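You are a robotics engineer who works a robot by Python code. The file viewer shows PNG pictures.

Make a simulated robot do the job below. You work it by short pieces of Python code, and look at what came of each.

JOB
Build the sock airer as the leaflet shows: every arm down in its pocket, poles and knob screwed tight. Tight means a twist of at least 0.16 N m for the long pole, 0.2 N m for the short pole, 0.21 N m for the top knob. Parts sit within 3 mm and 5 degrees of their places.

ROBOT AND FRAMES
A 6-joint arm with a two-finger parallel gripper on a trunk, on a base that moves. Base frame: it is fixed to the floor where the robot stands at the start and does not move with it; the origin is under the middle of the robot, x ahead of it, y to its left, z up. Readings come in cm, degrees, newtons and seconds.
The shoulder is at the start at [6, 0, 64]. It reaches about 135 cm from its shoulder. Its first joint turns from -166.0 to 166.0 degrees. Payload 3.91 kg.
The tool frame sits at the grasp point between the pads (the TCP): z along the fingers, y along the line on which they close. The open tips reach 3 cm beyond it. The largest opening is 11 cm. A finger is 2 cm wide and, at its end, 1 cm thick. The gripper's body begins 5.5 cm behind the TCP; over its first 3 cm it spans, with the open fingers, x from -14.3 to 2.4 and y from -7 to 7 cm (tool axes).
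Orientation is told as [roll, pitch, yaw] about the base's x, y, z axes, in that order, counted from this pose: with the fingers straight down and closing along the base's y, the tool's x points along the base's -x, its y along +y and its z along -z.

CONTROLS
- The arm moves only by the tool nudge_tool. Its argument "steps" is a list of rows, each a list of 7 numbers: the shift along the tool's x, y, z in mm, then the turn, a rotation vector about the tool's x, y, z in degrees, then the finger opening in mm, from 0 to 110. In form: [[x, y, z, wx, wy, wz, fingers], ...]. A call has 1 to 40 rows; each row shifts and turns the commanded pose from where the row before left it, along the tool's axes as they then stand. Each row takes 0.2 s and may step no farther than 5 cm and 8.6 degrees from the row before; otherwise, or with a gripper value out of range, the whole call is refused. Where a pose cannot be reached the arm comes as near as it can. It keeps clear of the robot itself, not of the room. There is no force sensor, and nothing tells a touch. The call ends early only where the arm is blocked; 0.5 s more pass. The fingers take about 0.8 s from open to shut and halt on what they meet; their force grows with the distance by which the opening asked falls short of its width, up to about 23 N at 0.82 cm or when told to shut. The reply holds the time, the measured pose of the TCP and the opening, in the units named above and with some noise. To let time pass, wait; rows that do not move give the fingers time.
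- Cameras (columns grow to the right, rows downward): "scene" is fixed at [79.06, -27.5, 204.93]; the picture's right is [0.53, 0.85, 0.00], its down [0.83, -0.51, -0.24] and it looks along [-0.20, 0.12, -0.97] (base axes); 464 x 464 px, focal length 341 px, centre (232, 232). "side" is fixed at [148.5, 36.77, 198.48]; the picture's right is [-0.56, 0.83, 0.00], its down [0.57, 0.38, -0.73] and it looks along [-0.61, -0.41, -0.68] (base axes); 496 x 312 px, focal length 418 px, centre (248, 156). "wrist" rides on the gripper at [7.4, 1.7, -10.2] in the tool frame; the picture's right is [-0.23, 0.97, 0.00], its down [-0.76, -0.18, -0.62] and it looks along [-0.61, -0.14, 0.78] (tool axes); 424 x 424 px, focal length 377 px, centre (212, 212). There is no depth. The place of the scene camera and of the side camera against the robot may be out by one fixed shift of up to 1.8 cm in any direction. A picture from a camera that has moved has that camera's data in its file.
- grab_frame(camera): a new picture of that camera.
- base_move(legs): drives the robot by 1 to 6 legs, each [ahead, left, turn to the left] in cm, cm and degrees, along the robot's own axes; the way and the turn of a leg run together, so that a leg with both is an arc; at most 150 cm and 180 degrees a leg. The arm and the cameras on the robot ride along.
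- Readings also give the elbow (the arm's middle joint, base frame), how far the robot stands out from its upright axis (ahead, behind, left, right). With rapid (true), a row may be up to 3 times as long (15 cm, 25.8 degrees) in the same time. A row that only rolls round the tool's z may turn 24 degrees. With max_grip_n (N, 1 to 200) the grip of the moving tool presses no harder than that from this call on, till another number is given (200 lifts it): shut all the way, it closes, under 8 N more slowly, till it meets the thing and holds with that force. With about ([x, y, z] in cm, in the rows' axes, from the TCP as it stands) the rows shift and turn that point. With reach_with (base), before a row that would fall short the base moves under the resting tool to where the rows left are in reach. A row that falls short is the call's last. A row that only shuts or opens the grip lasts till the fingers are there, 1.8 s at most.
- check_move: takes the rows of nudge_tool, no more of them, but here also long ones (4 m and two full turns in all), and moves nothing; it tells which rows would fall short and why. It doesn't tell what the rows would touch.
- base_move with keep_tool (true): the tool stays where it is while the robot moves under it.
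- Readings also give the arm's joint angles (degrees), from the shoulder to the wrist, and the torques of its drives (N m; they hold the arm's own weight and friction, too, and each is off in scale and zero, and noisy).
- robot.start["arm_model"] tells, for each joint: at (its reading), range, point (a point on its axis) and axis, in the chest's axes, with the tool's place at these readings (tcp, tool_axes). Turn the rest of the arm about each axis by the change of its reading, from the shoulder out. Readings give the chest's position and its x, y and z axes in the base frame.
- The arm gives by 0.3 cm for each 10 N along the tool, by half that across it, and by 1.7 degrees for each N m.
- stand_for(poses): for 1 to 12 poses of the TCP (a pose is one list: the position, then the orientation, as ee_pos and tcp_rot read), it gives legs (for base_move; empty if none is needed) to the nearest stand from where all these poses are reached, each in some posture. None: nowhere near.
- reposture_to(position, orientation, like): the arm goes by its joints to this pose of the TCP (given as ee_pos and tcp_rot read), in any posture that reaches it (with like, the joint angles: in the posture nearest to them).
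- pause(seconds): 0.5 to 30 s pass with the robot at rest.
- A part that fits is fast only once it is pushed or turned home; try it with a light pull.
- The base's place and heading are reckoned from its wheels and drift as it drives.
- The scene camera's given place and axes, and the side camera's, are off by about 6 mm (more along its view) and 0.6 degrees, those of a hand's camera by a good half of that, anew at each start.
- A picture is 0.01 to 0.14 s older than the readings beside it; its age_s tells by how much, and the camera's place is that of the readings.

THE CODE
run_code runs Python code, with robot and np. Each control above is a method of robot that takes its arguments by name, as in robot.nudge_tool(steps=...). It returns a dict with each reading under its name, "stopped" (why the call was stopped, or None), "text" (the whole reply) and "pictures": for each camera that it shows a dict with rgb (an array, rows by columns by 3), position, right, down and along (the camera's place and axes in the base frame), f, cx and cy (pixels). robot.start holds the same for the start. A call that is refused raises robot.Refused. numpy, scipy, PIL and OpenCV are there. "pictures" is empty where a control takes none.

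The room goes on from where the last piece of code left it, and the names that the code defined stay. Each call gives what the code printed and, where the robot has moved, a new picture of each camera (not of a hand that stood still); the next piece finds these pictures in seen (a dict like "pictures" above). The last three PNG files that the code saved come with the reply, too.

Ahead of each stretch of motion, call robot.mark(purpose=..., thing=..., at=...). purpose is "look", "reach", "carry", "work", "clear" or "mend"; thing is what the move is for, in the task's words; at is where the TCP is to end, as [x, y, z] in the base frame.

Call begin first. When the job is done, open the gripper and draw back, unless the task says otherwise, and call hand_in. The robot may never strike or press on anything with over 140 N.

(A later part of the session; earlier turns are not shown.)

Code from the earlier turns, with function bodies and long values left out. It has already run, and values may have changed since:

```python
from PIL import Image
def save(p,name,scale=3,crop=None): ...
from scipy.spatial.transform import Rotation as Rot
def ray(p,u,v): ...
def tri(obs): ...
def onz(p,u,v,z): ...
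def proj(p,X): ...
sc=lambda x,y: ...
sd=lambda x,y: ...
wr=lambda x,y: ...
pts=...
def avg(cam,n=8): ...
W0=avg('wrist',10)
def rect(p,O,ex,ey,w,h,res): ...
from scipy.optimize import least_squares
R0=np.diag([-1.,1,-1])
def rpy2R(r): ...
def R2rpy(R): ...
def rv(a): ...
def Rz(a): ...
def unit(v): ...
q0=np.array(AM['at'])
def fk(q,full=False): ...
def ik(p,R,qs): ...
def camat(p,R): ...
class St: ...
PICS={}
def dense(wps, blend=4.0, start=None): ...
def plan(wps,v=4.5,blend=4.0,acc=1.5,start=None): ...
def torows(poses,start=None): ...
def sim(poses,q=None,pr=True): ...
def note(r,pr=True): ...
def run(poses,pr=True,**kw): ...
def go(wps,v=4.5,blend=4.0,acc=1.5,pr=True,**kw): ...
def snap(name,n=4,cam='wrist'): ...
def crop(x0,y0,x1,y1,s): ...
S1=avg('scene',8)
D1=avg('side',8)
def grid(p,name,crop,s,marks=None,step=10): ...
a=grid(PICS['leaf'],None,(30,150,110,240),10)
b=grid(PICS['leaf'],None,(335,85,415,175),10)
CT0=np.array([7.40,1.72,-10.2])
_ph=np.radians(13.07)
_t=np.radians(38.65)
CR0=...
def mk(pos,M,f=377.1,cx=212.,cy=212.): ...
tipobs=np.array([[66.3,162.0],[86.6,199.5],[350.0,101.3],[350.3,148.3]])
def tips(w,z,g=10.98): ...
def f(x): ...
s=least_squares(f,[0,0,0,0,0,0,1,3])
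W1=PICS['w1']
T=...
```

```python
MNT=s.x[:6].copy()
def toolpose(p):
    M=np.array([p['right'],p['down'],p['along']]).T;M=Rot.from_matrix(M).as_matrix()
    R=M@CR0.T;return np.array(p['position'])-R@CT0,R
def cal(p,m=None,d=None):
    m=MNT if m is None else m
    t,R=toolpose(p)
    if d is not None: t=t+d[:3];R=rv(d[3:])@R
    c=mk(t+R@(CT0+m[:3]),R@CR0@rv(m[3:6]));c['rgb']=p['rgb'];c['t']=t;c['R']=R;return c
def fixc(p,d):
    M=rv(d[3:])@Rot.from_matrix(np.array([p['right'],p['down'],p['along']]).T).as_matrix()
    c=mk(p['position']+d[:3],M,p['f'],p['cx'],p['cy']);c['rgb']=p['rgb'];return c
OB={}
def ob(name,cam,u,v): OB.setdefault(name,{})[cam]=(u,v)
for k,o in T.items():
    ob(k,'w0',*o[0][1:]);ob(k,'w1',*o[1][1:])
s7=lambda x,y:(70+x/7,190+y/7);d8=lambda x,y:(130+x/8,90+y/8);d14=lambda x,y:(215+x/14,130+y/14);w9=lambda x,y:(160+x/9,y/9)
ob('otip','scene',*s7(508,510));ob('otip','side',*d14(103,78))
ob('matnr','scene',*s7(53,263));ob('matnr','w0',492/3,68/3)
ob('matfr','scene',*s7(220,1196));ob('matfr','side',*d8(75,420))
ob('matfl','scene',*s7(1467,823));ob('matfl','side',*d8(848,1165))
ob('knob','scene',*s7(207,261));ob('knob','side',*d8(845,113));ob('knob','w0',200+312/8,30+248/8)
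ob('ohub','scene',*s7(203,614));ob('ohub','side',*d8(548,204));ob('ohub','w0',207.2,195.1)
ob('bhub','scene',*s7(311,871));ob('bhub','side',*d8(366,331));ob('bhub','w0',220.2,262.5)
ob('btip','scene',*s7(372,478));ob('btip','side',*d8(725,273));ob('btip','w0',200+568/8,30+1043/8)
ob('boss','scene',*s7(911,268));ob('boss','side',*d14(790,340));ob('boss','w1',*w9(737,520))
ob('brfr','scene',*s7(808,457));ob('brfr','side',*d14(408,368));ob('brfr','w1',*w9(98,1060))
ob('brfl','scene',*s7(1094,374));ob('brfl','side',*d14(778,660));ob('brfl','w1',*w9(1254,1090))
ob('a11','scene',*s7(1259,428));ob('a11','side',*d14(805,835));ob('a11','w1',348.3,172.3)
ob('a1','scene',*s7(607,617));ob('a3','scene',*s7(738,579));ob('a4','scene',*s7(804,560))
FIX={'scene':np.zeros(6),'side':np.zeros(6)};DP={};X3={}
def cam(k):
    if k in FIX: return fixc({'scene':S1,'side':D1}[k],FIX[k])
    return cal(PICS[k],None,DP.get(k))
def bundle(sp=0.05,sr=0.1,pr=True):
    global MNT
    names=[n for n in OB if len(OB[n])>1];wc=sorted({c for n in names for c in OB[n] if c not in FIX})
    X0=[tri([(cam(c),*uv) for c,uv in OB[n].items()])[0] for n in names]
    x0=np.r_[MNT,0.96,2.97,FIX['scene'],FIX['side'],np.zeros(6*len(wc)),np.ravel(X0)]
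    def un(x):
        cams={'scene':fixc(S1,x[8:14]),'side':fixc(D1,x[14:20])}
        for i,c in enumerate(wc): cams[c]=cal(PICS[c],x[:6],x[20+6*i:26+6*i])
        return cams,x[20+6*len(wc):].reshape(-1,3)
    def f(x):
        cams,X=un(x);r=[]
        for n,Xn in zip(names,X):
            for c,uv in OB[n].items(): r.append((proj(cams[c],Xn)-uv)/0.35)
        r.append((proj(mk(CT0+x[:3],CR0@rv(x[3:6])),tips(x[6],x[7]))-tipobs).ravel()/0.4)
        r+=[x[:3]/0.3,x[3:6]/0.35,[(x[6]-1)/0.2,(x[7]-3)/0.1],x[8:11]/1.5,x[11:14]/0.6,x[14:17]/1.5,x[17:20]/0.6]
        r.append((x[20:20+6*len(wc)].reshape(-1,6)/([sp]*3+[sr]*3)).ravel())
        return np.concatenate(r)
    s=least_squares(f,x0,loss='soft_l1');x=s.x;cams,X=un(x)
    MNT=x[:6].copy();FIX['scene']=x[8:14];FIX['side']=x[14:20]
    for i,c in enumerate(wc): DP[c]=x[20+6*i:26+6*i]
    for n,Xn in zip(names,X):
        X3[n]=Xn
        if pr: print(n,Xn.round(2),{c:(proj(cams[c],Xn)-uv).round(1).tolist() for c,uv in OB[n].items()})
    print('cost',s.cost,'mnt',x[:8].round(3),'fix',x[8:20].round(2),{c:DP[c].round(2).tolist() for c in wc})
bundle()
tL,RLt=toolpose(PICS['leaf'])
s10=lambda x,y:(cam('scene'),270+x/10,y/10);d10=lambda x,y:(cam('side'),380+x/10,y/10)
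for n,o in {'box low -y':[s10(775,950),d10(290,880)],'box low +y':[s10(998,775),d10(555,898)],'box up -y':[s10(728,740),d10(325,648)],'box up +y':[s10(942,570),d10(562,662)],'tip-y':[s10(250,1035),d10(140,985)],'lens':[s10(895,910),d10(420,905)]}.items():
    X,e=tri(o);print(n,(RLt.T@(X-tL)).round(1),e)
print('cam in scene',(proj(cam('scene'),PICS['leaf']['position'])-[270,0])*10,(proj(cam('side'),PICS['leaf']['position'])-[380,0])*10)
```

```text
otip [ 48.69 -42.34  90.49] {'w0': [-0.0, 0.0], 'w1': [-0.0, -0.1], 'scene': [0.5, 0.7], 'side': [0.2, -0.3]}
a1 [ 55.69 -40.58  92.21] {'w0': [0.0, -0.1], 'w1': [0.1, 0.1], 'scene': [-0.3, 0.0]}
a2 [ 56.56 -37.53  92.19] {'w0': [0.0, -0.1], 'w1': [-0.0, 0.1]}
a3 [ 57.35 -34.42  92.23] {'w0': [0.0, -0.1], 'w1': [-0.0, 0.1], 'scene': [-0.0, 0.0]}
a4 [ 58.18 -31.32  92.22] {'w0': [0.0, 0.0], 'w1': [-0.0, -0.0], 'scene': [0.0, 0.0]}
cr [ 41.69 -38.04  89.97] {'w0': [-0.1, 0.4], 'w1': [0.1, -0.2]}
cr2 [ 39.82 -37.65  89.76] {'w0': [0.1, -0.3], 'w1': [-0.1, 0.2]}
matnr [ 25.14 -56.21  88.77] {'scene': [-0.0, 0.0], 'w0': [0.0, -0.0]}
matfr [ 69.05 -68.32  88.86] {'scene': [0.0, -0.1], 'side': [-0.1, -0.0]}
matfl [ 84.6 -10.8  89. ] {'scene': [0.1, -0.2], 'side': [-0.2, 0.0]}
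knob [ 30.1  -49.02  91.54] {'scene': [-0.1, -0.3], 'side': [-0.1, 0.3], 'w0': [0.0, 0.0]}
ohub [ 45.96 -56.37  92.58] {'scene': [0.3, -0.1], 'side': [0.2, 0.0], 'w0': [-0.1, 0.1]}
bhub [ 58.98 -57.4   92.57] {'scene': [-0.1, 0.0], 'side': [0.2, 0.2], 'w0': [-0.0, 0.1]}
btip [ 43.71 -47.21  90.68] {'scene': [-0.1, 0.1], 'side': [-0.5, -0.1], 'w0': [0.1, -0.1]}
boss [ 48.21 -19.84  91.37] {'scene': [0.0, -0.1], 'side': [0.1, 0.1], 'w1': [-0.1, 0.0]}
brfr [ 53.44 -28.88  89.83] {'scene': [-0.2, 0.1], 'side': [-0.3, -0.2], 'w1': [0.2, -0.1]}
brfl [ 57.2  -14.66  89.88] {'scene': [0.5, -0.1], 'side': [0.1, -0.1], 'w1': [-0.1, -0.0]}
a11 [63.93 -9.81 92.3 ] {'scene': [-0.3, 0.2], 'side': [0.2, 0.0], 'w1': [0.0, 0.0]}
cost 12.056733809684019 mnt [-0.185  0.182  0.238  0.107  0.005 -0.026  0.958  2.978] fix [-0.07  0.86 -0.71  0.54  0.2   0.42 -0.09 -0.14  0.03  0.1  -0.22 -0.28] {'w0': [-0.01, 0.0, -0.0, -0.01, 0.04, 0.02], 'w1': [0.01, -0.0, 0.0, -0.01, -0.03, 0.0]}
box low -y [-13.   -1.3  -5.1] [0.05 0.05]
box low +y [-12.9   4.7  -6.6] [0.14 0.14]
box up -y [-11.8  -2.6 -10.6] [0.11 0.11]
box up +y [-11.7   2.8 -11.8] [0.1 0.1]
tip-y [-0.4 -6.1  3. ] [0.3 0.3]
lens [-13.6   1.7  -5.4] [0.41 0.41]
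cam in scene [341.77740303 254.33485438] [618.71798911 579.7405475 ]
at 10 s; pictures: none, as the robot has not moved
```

```python
from scipy.ndimage import map_coordinates
TY=-15.1;RT=Rz(TY);EX=RT[:,0];EY=RT[:,1];EZ=np.array([0,0,1.]);ZM=88.9
def samp(im,uv): return np.stack([map_coordinates(im[...,c],[uv[...,1]-0.5,uv[...,0]-0.5],order=1,mode='nearest') for c in range(3)],-1)
def seg(a,b,n=10,m=0.08):
    t=np.linspace(m,1-m,n)[:,None];return np.asarray(a)*(1-t)+np.asarray(b)*t
def circ(c,ax,r,a0=0,a1=360,n=24,ref=None):
    ax=unit(ax);u=unit(np.cross(np.cross(ax,ref if ref is not None else ([1,0,0] if abs(ax[0])<0.7 else [0,0,1])),ax));w=np.cross(ax,u)
    t=np.radians(np.linspace(a0,a1,n))[:,None];return np.asarray(c)+r*(np.cos(t)*u+np.sin(t)*w)
def sil(a,b,r,c,n=12,m=0.05):
    a=np.asarray(a);b=np.asarray(b);ax=unit(b-a);v=c['position']-a;v=v-ax*(v@ax);D=np.linalg.norm(v);v=v/D;w=np.cross(ax,v)
    k=r/D;return [seg(a+r*(k*v+sg*np.sqrt(1-k*k)*w),b+r*(k*v+sg*np.sqrt(1-k*k)*w),n,m) for sg in(1,-1)]
def bodymask(uv): return (uv[:,0]>2)&(uv[:,0]<422)&(uv[:,1]>2)&(uv[:,1]<304-uv[:,0]*65/424)
def edgefit(model,x0,cams,sig,rs=(4,2.5,1.5,1.5),mask=None,thr=6,pr=True):
    x0=np.array(x0,float);x=x0.copy();sig=np.array(sig,float)
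    for r in rs:
        Ts=[]
        for ci,c in enumerate(cams):
            im=np.asarray(c['rgb'],float);uv=[proj(c,l) for l in model(x,c)]
            tg=np.concatenate([np.gradient(l,axis=0) for l in uv]);uv=np.concatenate(uv)
            nr=np.stack([-tg[:,1],tg[:,0]],1);nr/=np.linalg.norm(nr,axis=1)[:,None]+1e-9
            ts=np.arange(-r-1,r+1.01,0.125)
            pf=samp(im,uv[:,None]+ts[None,:,None]*nr[:,None])
            g=np.linalg.norm(pf[:,8:]-pf[:,:-8],axis=2);tt=ts[4:-4]
            g2=g*np.exp(-0.5*(tt/(1.5*r))**2);i=g2.argmax(1);gm=g[np.arange(len(i)),i]
            w=np.clip(g-0.6*gm[:,None],0,None)*(np.abs(tt[None]-tt[i][:,None])<1.3)
            off=(w*tt).sum(1)/(w.sum(1)+1e-9)
            ok=(gm>thr)&(np.abs(off)<r)
            if c['f']==377.1: ok&=bodymask(uv)
            if mask is not None: ok&=mask(uv,ci)
            Ts.append((uv+off[:,None]*nr,nr,ok))
        def f(x):
            out=[]
            for c,(t,nr,ok) in zip(cams,Ts):
                uv=np.concatenate([proj(c,l) for l in model(x,c)]);out.append((((uv-t)*nr).sum(1))[ok]/0.3)
            return np.concatenate(out+[(x-x0)/sig])
        s=least_squares(f,x,loss='cauchy');x=s.x
    res=s.fun[:-len(x)]*0.3
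    if pr: print('fit',x.round(3),'n',len(res),'medres',np.median(np.abs(res)).round(2),'inl',(np.abs(res)<0.6).mean().round(2))
    return x
def show(model,x,c,name=None,s=None,pad=15,crop=None):
    L=[proj(c,l) for l in model(x,c)];a=np.concatenate(L);H,W=c['rgb'].shape[:2]
    crop=crop or (int(max(0,a[:,0].min()-pad)),int(max(0,a[:,1].min()-pad)),int(min(W,a[:,0].max()+pad)),int(min(H,a[:,1].max()+pad)))
    s=s or max(2,min(10,1100//max(crop[2]-crop[0],crop[3]-crop[1])))
    return grid(c,name,crop,s,L,20)
def hcat(ims,name):
    h=max(i.shape[0] for i in ims);Image.fromarray(np.hstack([np.pad(i,((0,h-i.shape[0]),(0,4),(0,0))) for i in ims])).save(name)
def lying(x,c):
    # x: bottom x,y,z, yaw, length, radius, pitch, studlen
    a=x[:3];d=Rz(x[3])@rv([0,-x[6],0])@[1,0,0];b=a+d*x[4];r=x[5];v=c['position']-a
    out=sil(a+d*3.2,a+d*7,r,c)+sil(a,a+d*0.9,r,c,4)+sil(a+d*9.3,b,r,c,6)
    out.append(circ(a,d,r,-75,75,12,v));out.append(circ(b,d,r,-75,-25,5,v));out.append(circ(b,d,r,25,75,5,v))
    if v@d<0: out.append(circ(a,d,r,110,250,10,v))
    out+=sil(b+d*1.2,b+d*4,0.4,c,8)
    return out
cs=[cam('w0'),cam('w1')]
xo=edgefit(lying,[31.7,-37.75,90.45,-15.1,13,1.5,0,4.8],cs,[1,1,.5,3,1,.1,.5,1],rs=(6,4,2,1.5))
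xb=edgefit(lying,[29.9,-43.5,90.45,-15.1,10,1.5,0,4.8],cs[:1],[1,1,.02,3,1,.1,.05,1],rs=(6,4,2,1.5))
hcat([show(lying,xo,cs[0],s=6),show(lying,xb,cs[0],s=6),show(lying,xo,cs[1],s=6)],'a.png')
```

```text
Traceback (most recent call last):
  File "code13", line 57, in <module>
    xo=edgefit(lying,[31.7,-37.75,90.45,-15.1,13,1.5,0,4.8],cs,[1,1,.5,3,1,.1,.5,1],rs=(6,4,2,1.5))
  File "code13", line 37, in edgefit
    s=least_squares(f,x,loss='cauchy');x=s.x
  File "code13", line 35, in f
    uv=np.concatenate([proj(c,l) for l in model(x,c)]);out.append((((uv-t)*nr).sum(1))[ok]/0.3)
                                                                     ~~^~
ValueError: operands could not be broadcast together with shapes (82,2) (92,2)
at 10 s; pictures: none, as the robot has not moved
```

```python
def lying(x,c):
    a=x[:3];d=Rz(x[3])@rv([0,-x[6],0])@[1,0,0];b=a+d*x[4];r=x[5];v=c['position']-a
    out=sil(a+d*3.2,a+d*7,r,c)+sil(a,a+d*0.9,r,c,4)+sil(a+d*9.3,b,r,c,6)
    out.append(circ(a,d,r,-75,75,12,v));out.append(circ(b,d,r,-75,-25,5,v));out.append(circ(b,d,r,25,75,5,v))
    if c['position']@EX<38: out.append(circ(a,d,r,110,250,10,v))
    out+=sil(b+d*1.2,b+d*4,0.4,c,8)
    return out
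cs=[cam('w0'),cam('w1')]
xo=edgefit(lying,[31.7,-37.75,90.45,-15.1,13,1.5,0,4.8],cs,[1,1,.5,3,1,.1,.5,1],rs=(6,4,2,1.5))
xb=edgefit(lying,[29.9,-43.5,90.45,-15.1,10,1.5,0,4.8],cs[:1],[1,1,.02,3,1,.1,.05,1],rs=(6,4,2,1.5))
hcat([show(lying,xo,cs[0],s=6),show(lying,xb,cs[0],s=6),show(lying,xo,cs[1],s=6,crop=(0,0,70,120))],'a.png')
```

```text
fit [ 31.84  -37.903  90.821 -14.365  13.528   1.307  -1.666   4.8  ] n 93 medres 0.15 inl 0.73
fit [ 3.0461e+01 -4.3585e+01  9.0450e+01 -1.5179e+01  9.9920e+00  1.2950e+00
  2.0000e-03  4.8000e+00] n 74 medres 0.13 inl 0.82
at 10 s; pictures: a.png
```

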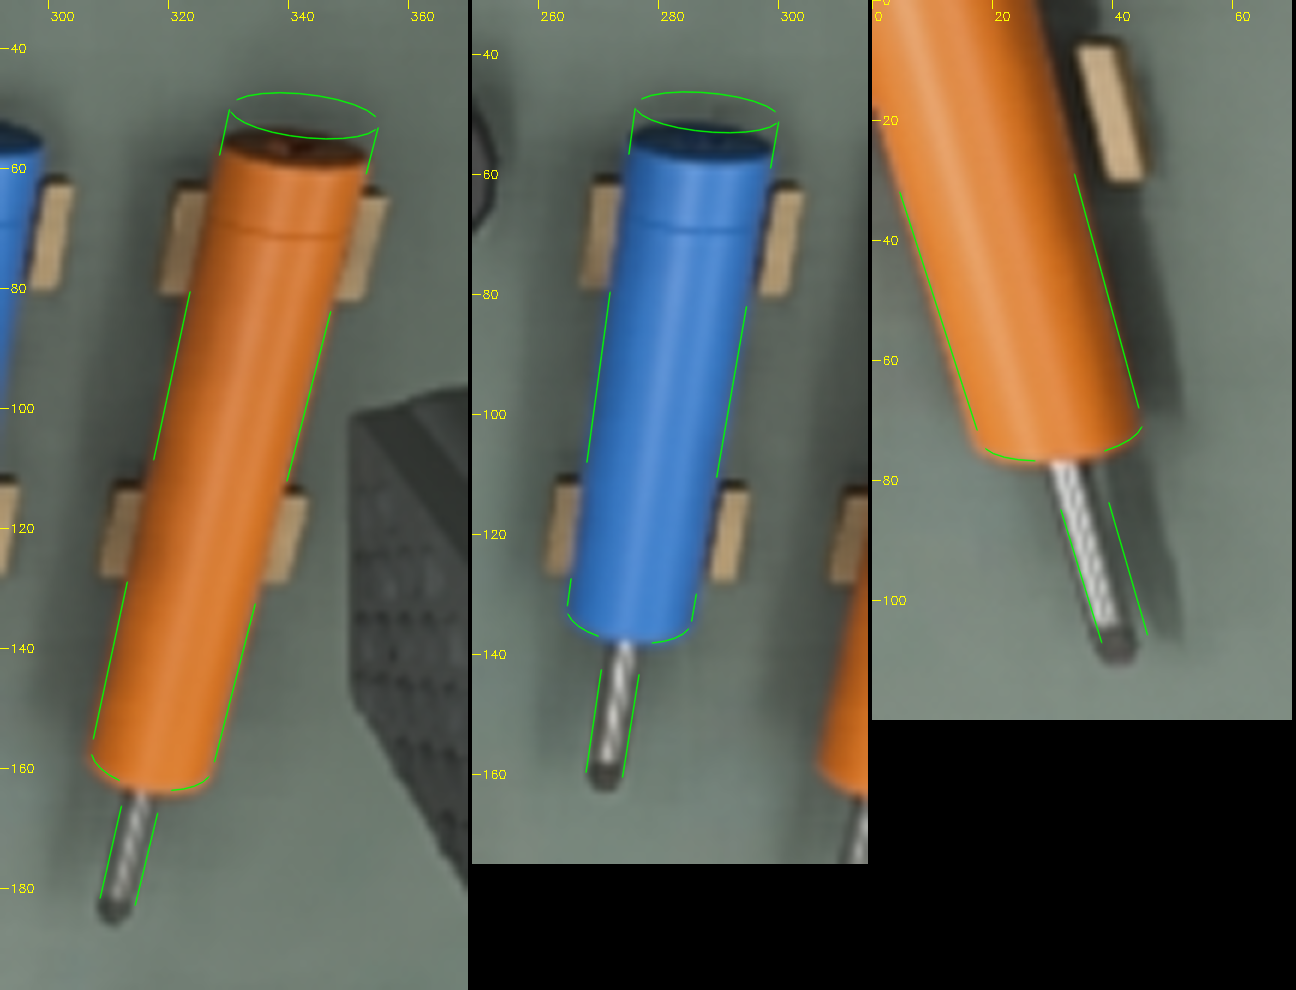

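```python
def lying(x,c):
    a=x[:3];d=Rz(x[3])@rv([0,-x[6],0])@[1,0,0];b=a+d*x[4];r=x[5];v=c['position']-a
    out=sil(a+d*2.8,a+d*6.3,r,c)+sil(a,a+d*0.7,r,c,4)+sil(a+d*8.8,b,r,c,6)
    out.append(circ(a,d,r,-75,75,12,v));out.append(circ(b,d,r,-75,-25,5,v));out.append(circ(b,d,r,25,75,5,v))
    if c['position']@EX<38: out.append(circ(a,d,r,110,250,10,v))
    return out
xo=edgefit(lying,[32.45,-37.95,90.45,-15.1,12.8,1.35,0,4.8],cs,[1,1,.5,3,1,.1,.05,1],rs=(2.5,2,1.5))
xb=edgefit(lying,[31.0,-43.75,xo[2],-15.1,9.4,1.35,0,4.8],cs[:1],[1,1,.02,3,1,.1,.05,1],rs=(2.5,2,1.5))
hcat([show(lying,xo,cs[0],s=6),show(lying,xb,cs[0],s=6),show(lying,xo,cs[1],s=6,crop=(0,0,70,120))],'a.png')
print('tip along',(X3['otip']-xo[:3])@RT,(X3['btip']-xb[:3])@RT)
for n,uvs in {'o':[(353,64.5),(350,82),(341.5,114.7),(337.5,129)],'b':[(301.5,62.5),(299,80.2),(292.5,112.7),(290.5,127.7)]}.items():
    print(n,[((onz(cs[0],*uv,89.85)-(xo if n=='o' else xb)[:3])@RT).round(2) for uv in uvs])
AXP=np.array([48.21,-19.84,0])
def Rtab(yaw=0,pitch=0): return Rz(TY+yaw)@rv([0,pitch,0])@R0
for a in(20,25,28,32):
  for x in(xo,xb):
    R=Rtab(0,a);g=x[:3]+EX*4.7;p=g-1.7*R[:,2]
    print(a,'pick',p.round(1),ik(p,R,q0),'pre',ik(p+[0,0,8],R,q0)[0][5])
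for zb in(92.2,108.5):
  for yaw in(60,45,30,15,0,-15,-30,-45,-60,-75):
    R=Rtab(yaw,25-90);p=AXP+[0,0,zb+4.7]-1.7*R[:,2]
    print(zb,yaw,ik(p,R,[30,-20,0,120,0,20,0]))
```

```text
fit [ 3.2492e+01 -3.7978e+01  9.0541e+01 -1.4966e+01  1.2917e+01  1.3100e+00
  1.2000e-02  4.8000e+00] n 98 medres 0.11 inl 0.99
fit [ 3.0941e+01 -4.3750e+01  9.0541e+01 -1.5039e+01  9.4410e+00  1.2920e+00
  2.0000e-03  4.8000e+00] n 76 medres 0.1 inl 1.0
tip along [ 1.67773607e+01  1.30917455e-02 -5.60733310e-02] [13.2311789  -0.01838126  0.14137392]
o [array([ 0.98,  1.76, -0.69]), array([ 2.96,  1.94, -0.69]), array([ 6.99,  1.96, -0.69]), array([ 8.9 ,  1.93, -0.69])]
b [array([ 0.97,  1.88, -0.69]), array([ 2.96,  1.95, -0.69]), array([ 6.94,  1.87, -0.69]), array([ 8.93,  1.96, -0.69])]
20 pick [ 37.6 -39.4  92.1] (array([ 47. ,  -1.8,   0. , 109.2, -10.4,  89.7, -30.3]), True) pre 98.0
20 pick [ 36.  -45.1  92.1] (array([ 51.9,   1.4,   0. , 105.7, -11.8,  89.1, -34.9]), True) pre 97.2
25 pick [ 37.7 -39.4  92.1] (array([ 46.1,  -0.2,   0. , 108.3, -12.6,  93.6, -29.4]), True) pre 101.7
25 pick [ 36.2 -45.2  92.1] (array([ 50.9,   2.9,   0. , 104.8, -14.3,  92.9, -33.9]), True) pre 100.9
28 pick [ 37.8 -39.4  92. ] (array([ 45.6,   0.8,   0. , 107.8, -13.8,  95.9, -28.9]), True) pre 104.0
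28 pick [ 36.2 -45.2  92. ] (array([ 50.3,   3.9,   0. , 104.3, -15.8,  95.1, -33.4]), True) pre 103.1
32 pick [ 37.9 -39.4  92. ] (array([ 44.9,   2.1,   0. , 107.2, -15.5,  98.9, -28.4]), True) pre 106.9
32 pick [ 36.3 -45.2  92. ] (array([ 49.6,   5.1,   0. , 103.7, -17.7,  98. , -32.8]), True) pre 105.9
92.2 60 (array([  50.6,  -12.4,    0. ,  124.8,   64.8,   85.4, -112.6]), True)
92.2 45 (array([  50.3,  -17.9,    0. ,  129.1,   69.3,   72.7, -105.9]), True)
92.2 30 (array([ 47.7, -23.3,   0. , 132.9,  72.2,  57.7, -98.2]), True)
92.2 15 (array([ 41.9, -28. ,   0. , 135.7,  71.9,  39.5, -87.7]), True)
92.2 0 (array([ 32.7, -31.1,   0. , 137.3,  59. ,  18.6, -65.3]), True)
92.2 -15 (array([ 21.5, -31.6,   0. , 137.6, -40.2,  12.1,  43.2]), True)
92.2 -30 (array([ 11.4, -29.4,   0. , 136.4, -70. ,  32.3,  82.5]), True)
92.2 -45 (array([  4.4, -25.1,   0. , 134. , -72.6,  51.7,  95. ]), True)
92.2 -60 (array([  0.7, -19.8,   0. , 130.5, -70.5,  67.8, 103.4]), True)
92.2 -75 (array([ -0.3, -14.3,   0. , 126.4, -66.5,  81.2, 110.3]), True)
108.5 60 (array([ 50.6, -14.9,   0. , 109.6,  64.6,  93. , -96.6]), True)
108.5 45 (array([ 50.3, -20.1,   0. , 113.5,  65.2,  79.7, -89. ]), True)
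108.5 30 (array([ 47.7, -25.1,   0. , 116.8,  63. ,  64.5, -79.4]), True)
108.5 15 (array([ 41.9, -29.3,   0. , 119.3,  55. ,  47.5, -64.7]), True)
108.5 0 (array([ 32.7, -32. ,   0. , 120.7,  31.8,  31.3, -35.6]), True)
108.5 -15 (array([ 21.5, -32.4,   0. , 120.9, -16.8,  27.8,  18.6]), True)
108.5 -30 (array([ 11.4, -30.4,   0. , 119.9, -49.5,  41.4,  57. ]), True)
108.5 -45 (array([  4.4, -26.7,   0. , 117.8, -61.2,  58.8,  75.1]), True)
108.5 -60 (array([  0.7, -21.9,   0. , 114.8, -64.9,  74.6,  86. ]), True)
108.5 -75 (array([ -0.3, -16.7,   0. , 111. , -65. ,  88.5,  94.1]), True)
at 10 s; pictures: a.png
```

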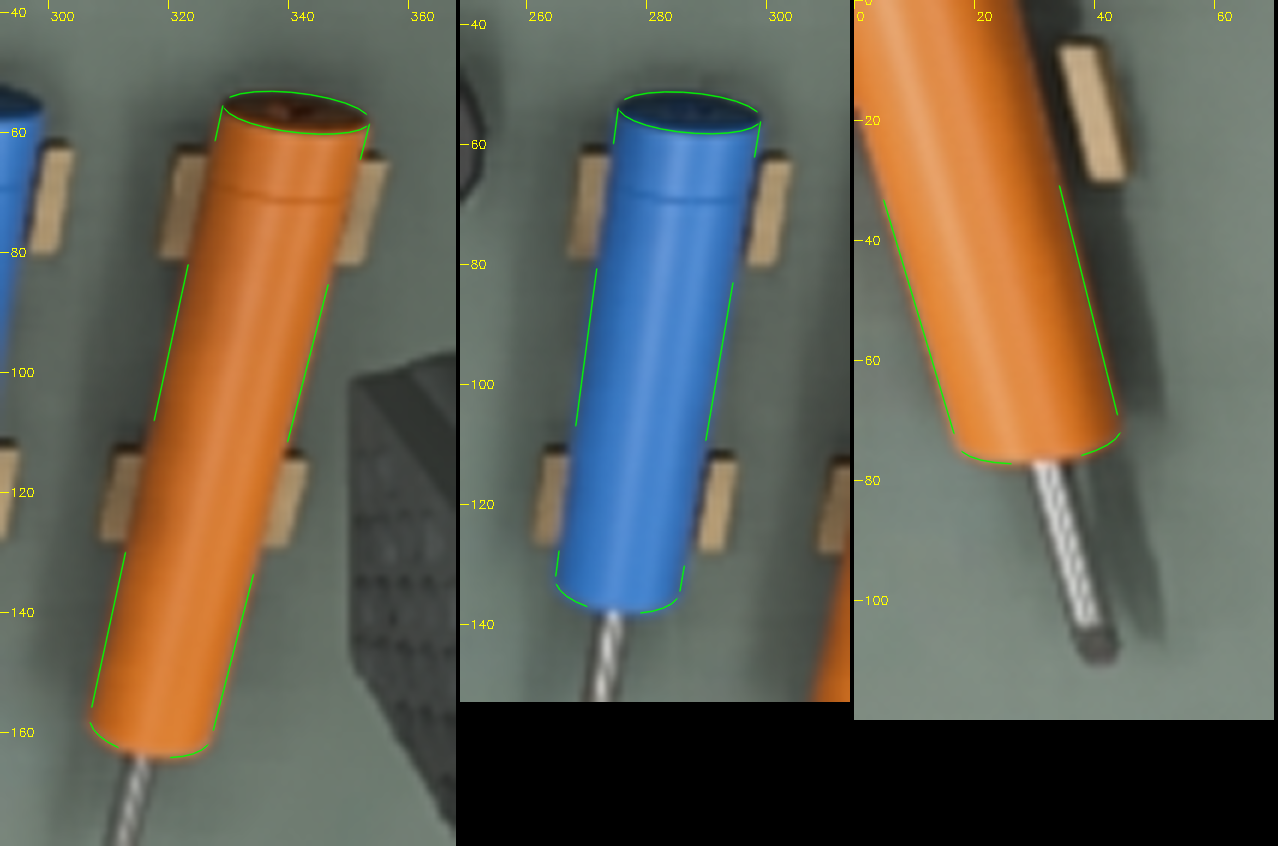

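```python
def boxpts(lo,hi,st=1.0):
    ax=[np.linspace(l,h,max(2,int(np.ceil((h-l)/st))+1)) for l,h in zip(lo,hi)]
    G=np.stack(np.meshgrid(*ax,indexing='ij'),-1).reshape(-1,3)
    return G[((np.abs(G-lo)<1e-6)|(np.abs(G-hi)<1e-6)).any(1)]
HB={'body':np.r_[boxpts([-2.4,-7,-10.5],[2.4,7,-5.5]),boxpts([-5.5,-2,-10],[-2.4,2,-6])],'box':boxpts([-14.3,-3.5,-13.5],[-8.5,5,-5.5]),
    'cam':boxpts([5.4,-0.3,-12.7],[9.4,3.7,-9.7]),'wrist':np.r_[boxpts([-3.5,-3.5,-16],[3.5,3.5,-10.5],2),boxpts([-5.5,-5.5,-26],[5.5,5.5,-16],2)]}
def handpts(g):
    h=g/20;d=dict(HB);d['fing']=np.r_[boxpts([-1,h,-5.5],[1,h+1.1,3],.7),boxpts([-1,-h-1.1,-5.5],[1,-h,3],.7)];return d
def sdbox(P,c,R,h):
    q=np.abs((P-c)@R)-h;return np.linalg.norm(np.maximum(q,0),axis=1)+np.minimum(q.max(1),0)
def sdcyl(P,c,r,z0,z1):
    q=np.stack([np.linalg.norm(P[:,:2]-c[:2],axis=1)-r,np.abs(P[:,2]-(z0+z1)/2)-(z1-z0)/2],1);return np.linalg.norm(np.maximum(q,0),axis=1)+np.minimum(q.max(1),0)
LC=np.array([tri([(cam('scene'),*a[1:]),(cam('side'),*b[1:])])[0] for a,b in(pts['leaf top r'],pts['leaf top l'],pts['leaf bot l'])]);LC=np.r_[LC,[LC[2]+LC[0]-LC[1]]];print(LC@RT)
_u=unit(LC[0]-LC[3]);_v=unit(LC[1]-LC[0]);LR=np.array([_u,_v,np.cross(_u,_v)]).T
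ZM=89.2
OBS={'leaf':lambda P:sdbox(P,LC.mean(0),LR,np.array([15.3,21.3,0.5])),
 'table':lambda P:sdbox(P,np.array([65.8,-16,ZM-20]),RT,np.array([29.5,54,20])),
 'rack':lambda P:sdbox(P,RT@[(X3['a1']@EX)+8.5,(X3['a1']@EY)+14.4,91],RT,np.array([8.6,18.3,1.8])),
 'ohub':lambda P:sdcyl(P,X3['ohub'],4.6,89,92.7),'bhub':lambda P:sdcyl(P,X3['bhub'],4.6,89,92.7),
 'knob':lambda P:sdcyl(P,X3['knob'],1.7,89,91.7),
 'bpole':lambda P:sdbox(P,xb[:3]+EX*6.8,RT,np.array([6.8,1.3,1.3])),
 'base':lambda P:np.minimum(sdbox(P,np.r_[AXP[:2],89.6],RT,np.array([7.4,7.4,0.7])),sdcyl(P,AXP,1.5,89,92.4))}
def clear(poses,extra=None,skip=(),lim=3.0):
    best={}
    for p,R,g in poses:
        H=handpts(g)
        if extra is not None: H['held']=extra
        for hn,hp in H.items():
            Pw=hp@R.T+p
            for on,fn in OBS.items():
                if on in skip: continue
                d=fn(Pw).min()
                if d<best.get((hn,on),lim): best[(hn,on)]=round(float(d),2)
    print('clear',best);return best
A_=23
Rg=Rtab(0.1,A_);gp=xo[:3]+EX*4.6;pg=gp-2.3*Rg[:,2]
Rv=Rtab(-25,4);pv=np.r_[AXP[:2],91.4]-Rv@[-7.5,0,12]
ppre=pg+[0,0,7]
a=plan([(pv+[-1,12,9],Rtab(-12,-3),110),(pv,Rv,110)],blend=12);sim(a);clear(a)
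b=plan([((pv+ppre)/2+[0,0,1],Rtab(-10,14),90),(ppre,Rg,64)],blend=10,start=(pv,Rv,110));sim(b);clear(b)
clear([(pg,Rg,46)]);print(pv,pg)
robot.mark(purpose='reach',thing='long pole',at=pg.round(1).tolist())
run(a);snap('w2',6);run(b);snap('w3',6)
save(PICS['w2'],'a.png',3,(0,0,424,310));save(PICS['w3'],'b.png',3,(0,0,424,310))
```

```text
[[ 61.74209782  15.08493808 114.39      ]
 [ 61.49003578  56.74778322 114.15      ]
 [ 46.72834298  56.79388755  88.03      ]
 [ 46.98040502  15.13104241  88.27      ]]
sim 13 ok True min [-35.9 -22.7   0.   82.8  -9.1  91.5  16.7] max [ 23.4 -16.7   0.  109.6   1.1 101.1  33.4] end [ 23.4 -17.3   0.  109.6   1.1  91.5  16.7] maxstep 6.100000000000001
clear {}
sim 8 ok True min [ 25.2 -16.6   0.  101.8 -11.9  92.3 -31.4] max [ 46.4  -1.9   0.  109.3   1.   99.8  13.2] end [ 46.4  -1.9   0.  101.8 -11.9  99.8 -31.4] maxstep 9.6
clear {}
clear {('box', 'table'): 2.93, ('box', 'rack'): 1.79, ('fing', 'table'): 0.31, ('fing', 'bpole'): 1.27}
[ 43.12736295 -15.56002219 103.89394216] [ 37.80104269 -39.40924079  92.65865406]
t 13.1 stop None pos [43.18, -15.55, 104.13] err [0.05 0.01 0.24] [0.13 0.15 0.1 ] gap 10.98 q [23.4, -17.5, 0.0, 109.5, 1.2, 91.9, 16.7] tq [-0.19, -8.21, -0.6, -20.12, -0.14, -0.05, -0.04]
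t 15.2 stop None pos [37.5, -39.18, 99.86] err [-0.3   0.23  0.2 ] [0.23 0.15 0.12] gap 6.41 q [46.5, -2.5, 0.0, 102.0, -11.9, 100.2, -31.7] tq [-0.48, -23.49, -1.38, -18.59, -0.14, 0.39, 0.0]
at 15 s; pictures: scene, wrist, side, a.png, b.png
```

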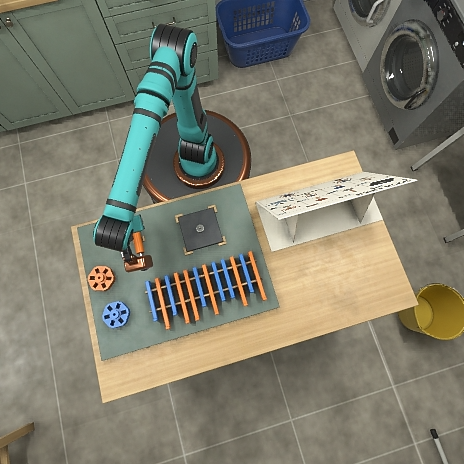

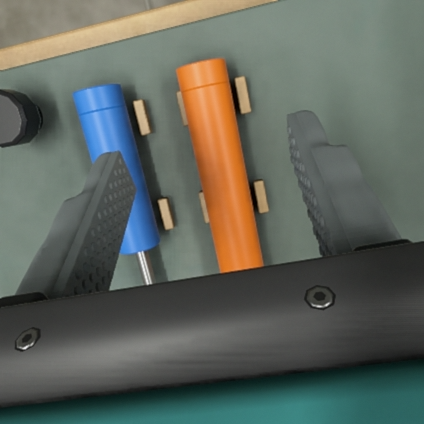

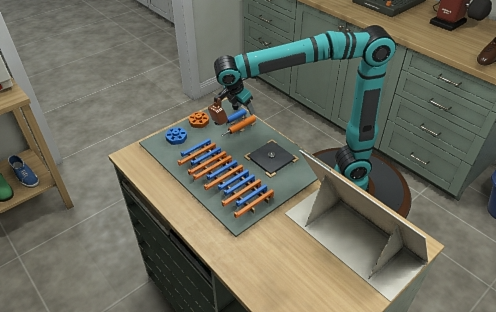

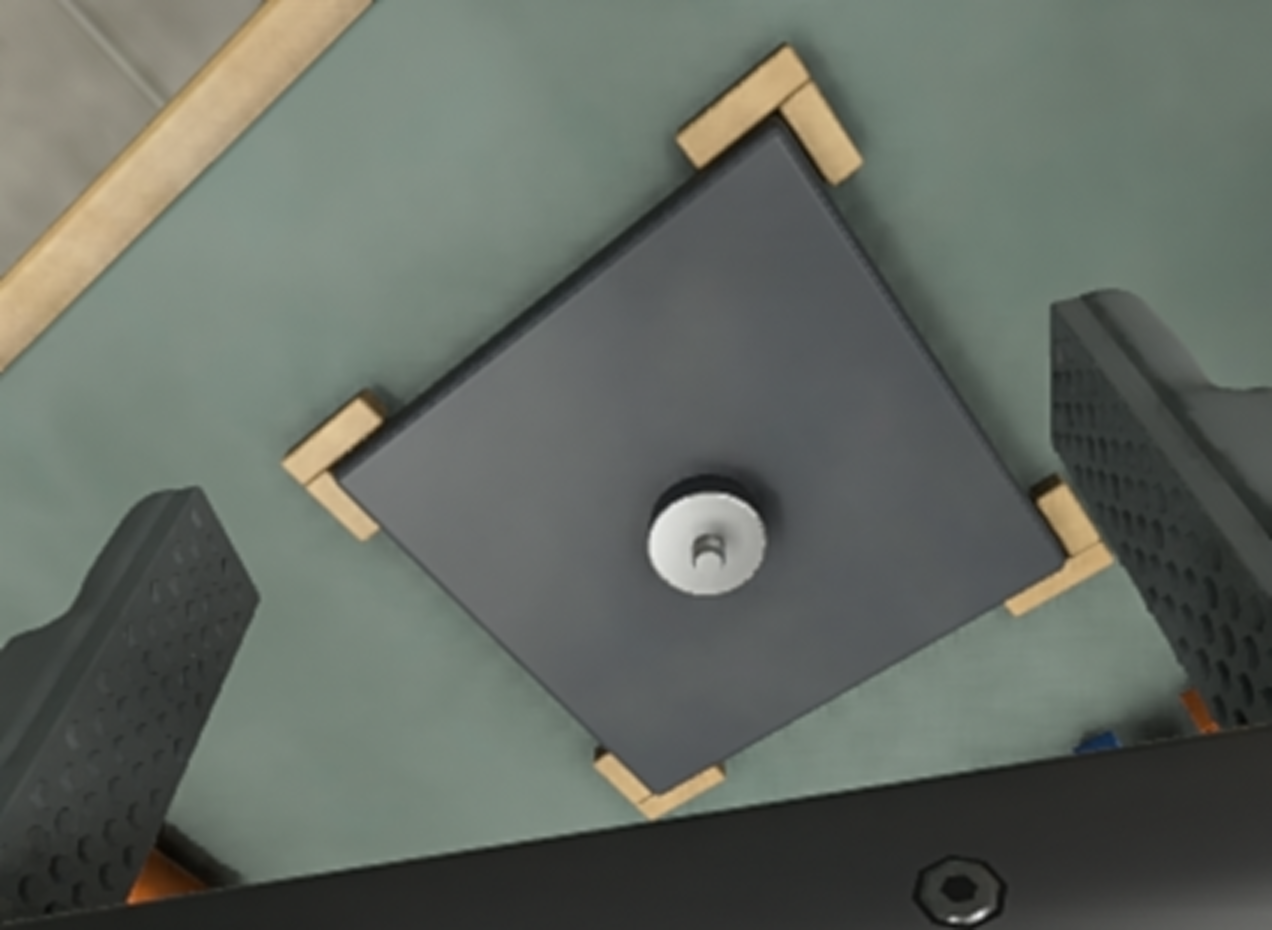

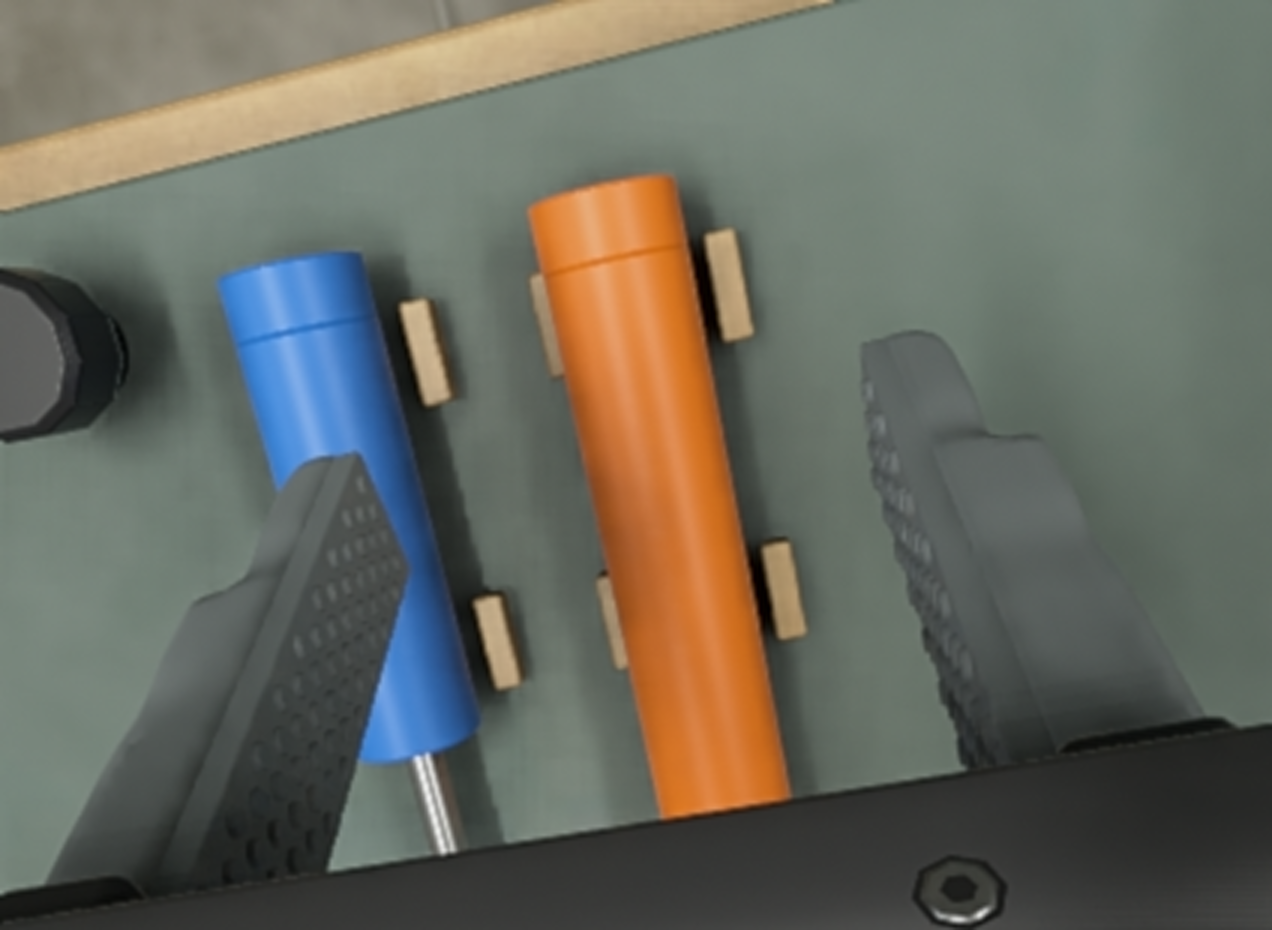

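```python
for k in('w0','w1','leaf','w2','w3'):
    p=PICS[k];t,R=toolpose(p);cp,cR=p['cmd']
    print(k,'cam-cmd',(t-cp).round(2),np.degrees(Rot.from_matrix(R@cR.T).as_rotvec()).round(2),end=' ')
    if 'r' in p: print('cam-read',(t-p['r']['ee_pos']).round(2),np.degrees(Rot.from_matrix(R@rpy2R(p['r']['tcp_rot']).T).as_rotvec()).round(2),'cam-fk',(t-fk(p['r']['joint angles'])[0]).round(2))
    else: print()
W2=PICS['w2'];W3=PICS['w3']
a=grid(W2,None,(205,150,265,210),12);b=grid(W2,None,(190,235,250,280),12);hcat([a,b],'a.png')
a=grid(W2,None,(85,125,145,185),12);b=grid(W2,None,(325,150,385,210),12);hcat([a,b],'b.png')
grid(W3,'c.png',(120,50,290,240),7)
```

```text
w0 cam-cmd [-0.02  0.04 -0.13] [ 0.1  0.1 -0. ] 
w1 cam-cmd [-0.15 -0.01 -0.06] [-0.07  0.28 -0.06] cam-read [-0.14 -0.06 -0.29] [-0.07  0.08 -0.16] cam-fk [ 0.11 -0.2  -0.23]
leaf cam-cmd [0.01 0.   0.09] [-0.02  0.34 -0.24] cam-read [ 0.07 -0.09 -0.04] [-0.01  0.24  0.06] cam-fk [ 0.23 -0.21 -0.05]
w2 cam-cmd [-0.09 -0.02  0.19] [0.12 0.23 0.03] cam-read [-0.15 -0.03 -0.05] [-0.01  0.08 -0.07] cam-fk [ 0.17 -0.14 -0.1 ]
w3 cam-cmd [-0.18  0.2   0.24] [ 0.19  0.09 -0.01] cam-read [ 0.13 -0.03  0.04] [-0.04 -0.06 -0.13] cam-fk [ 0.33 -0.2  -0.17]
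at 15 s; pictures: a.png, b.png, c.png
```

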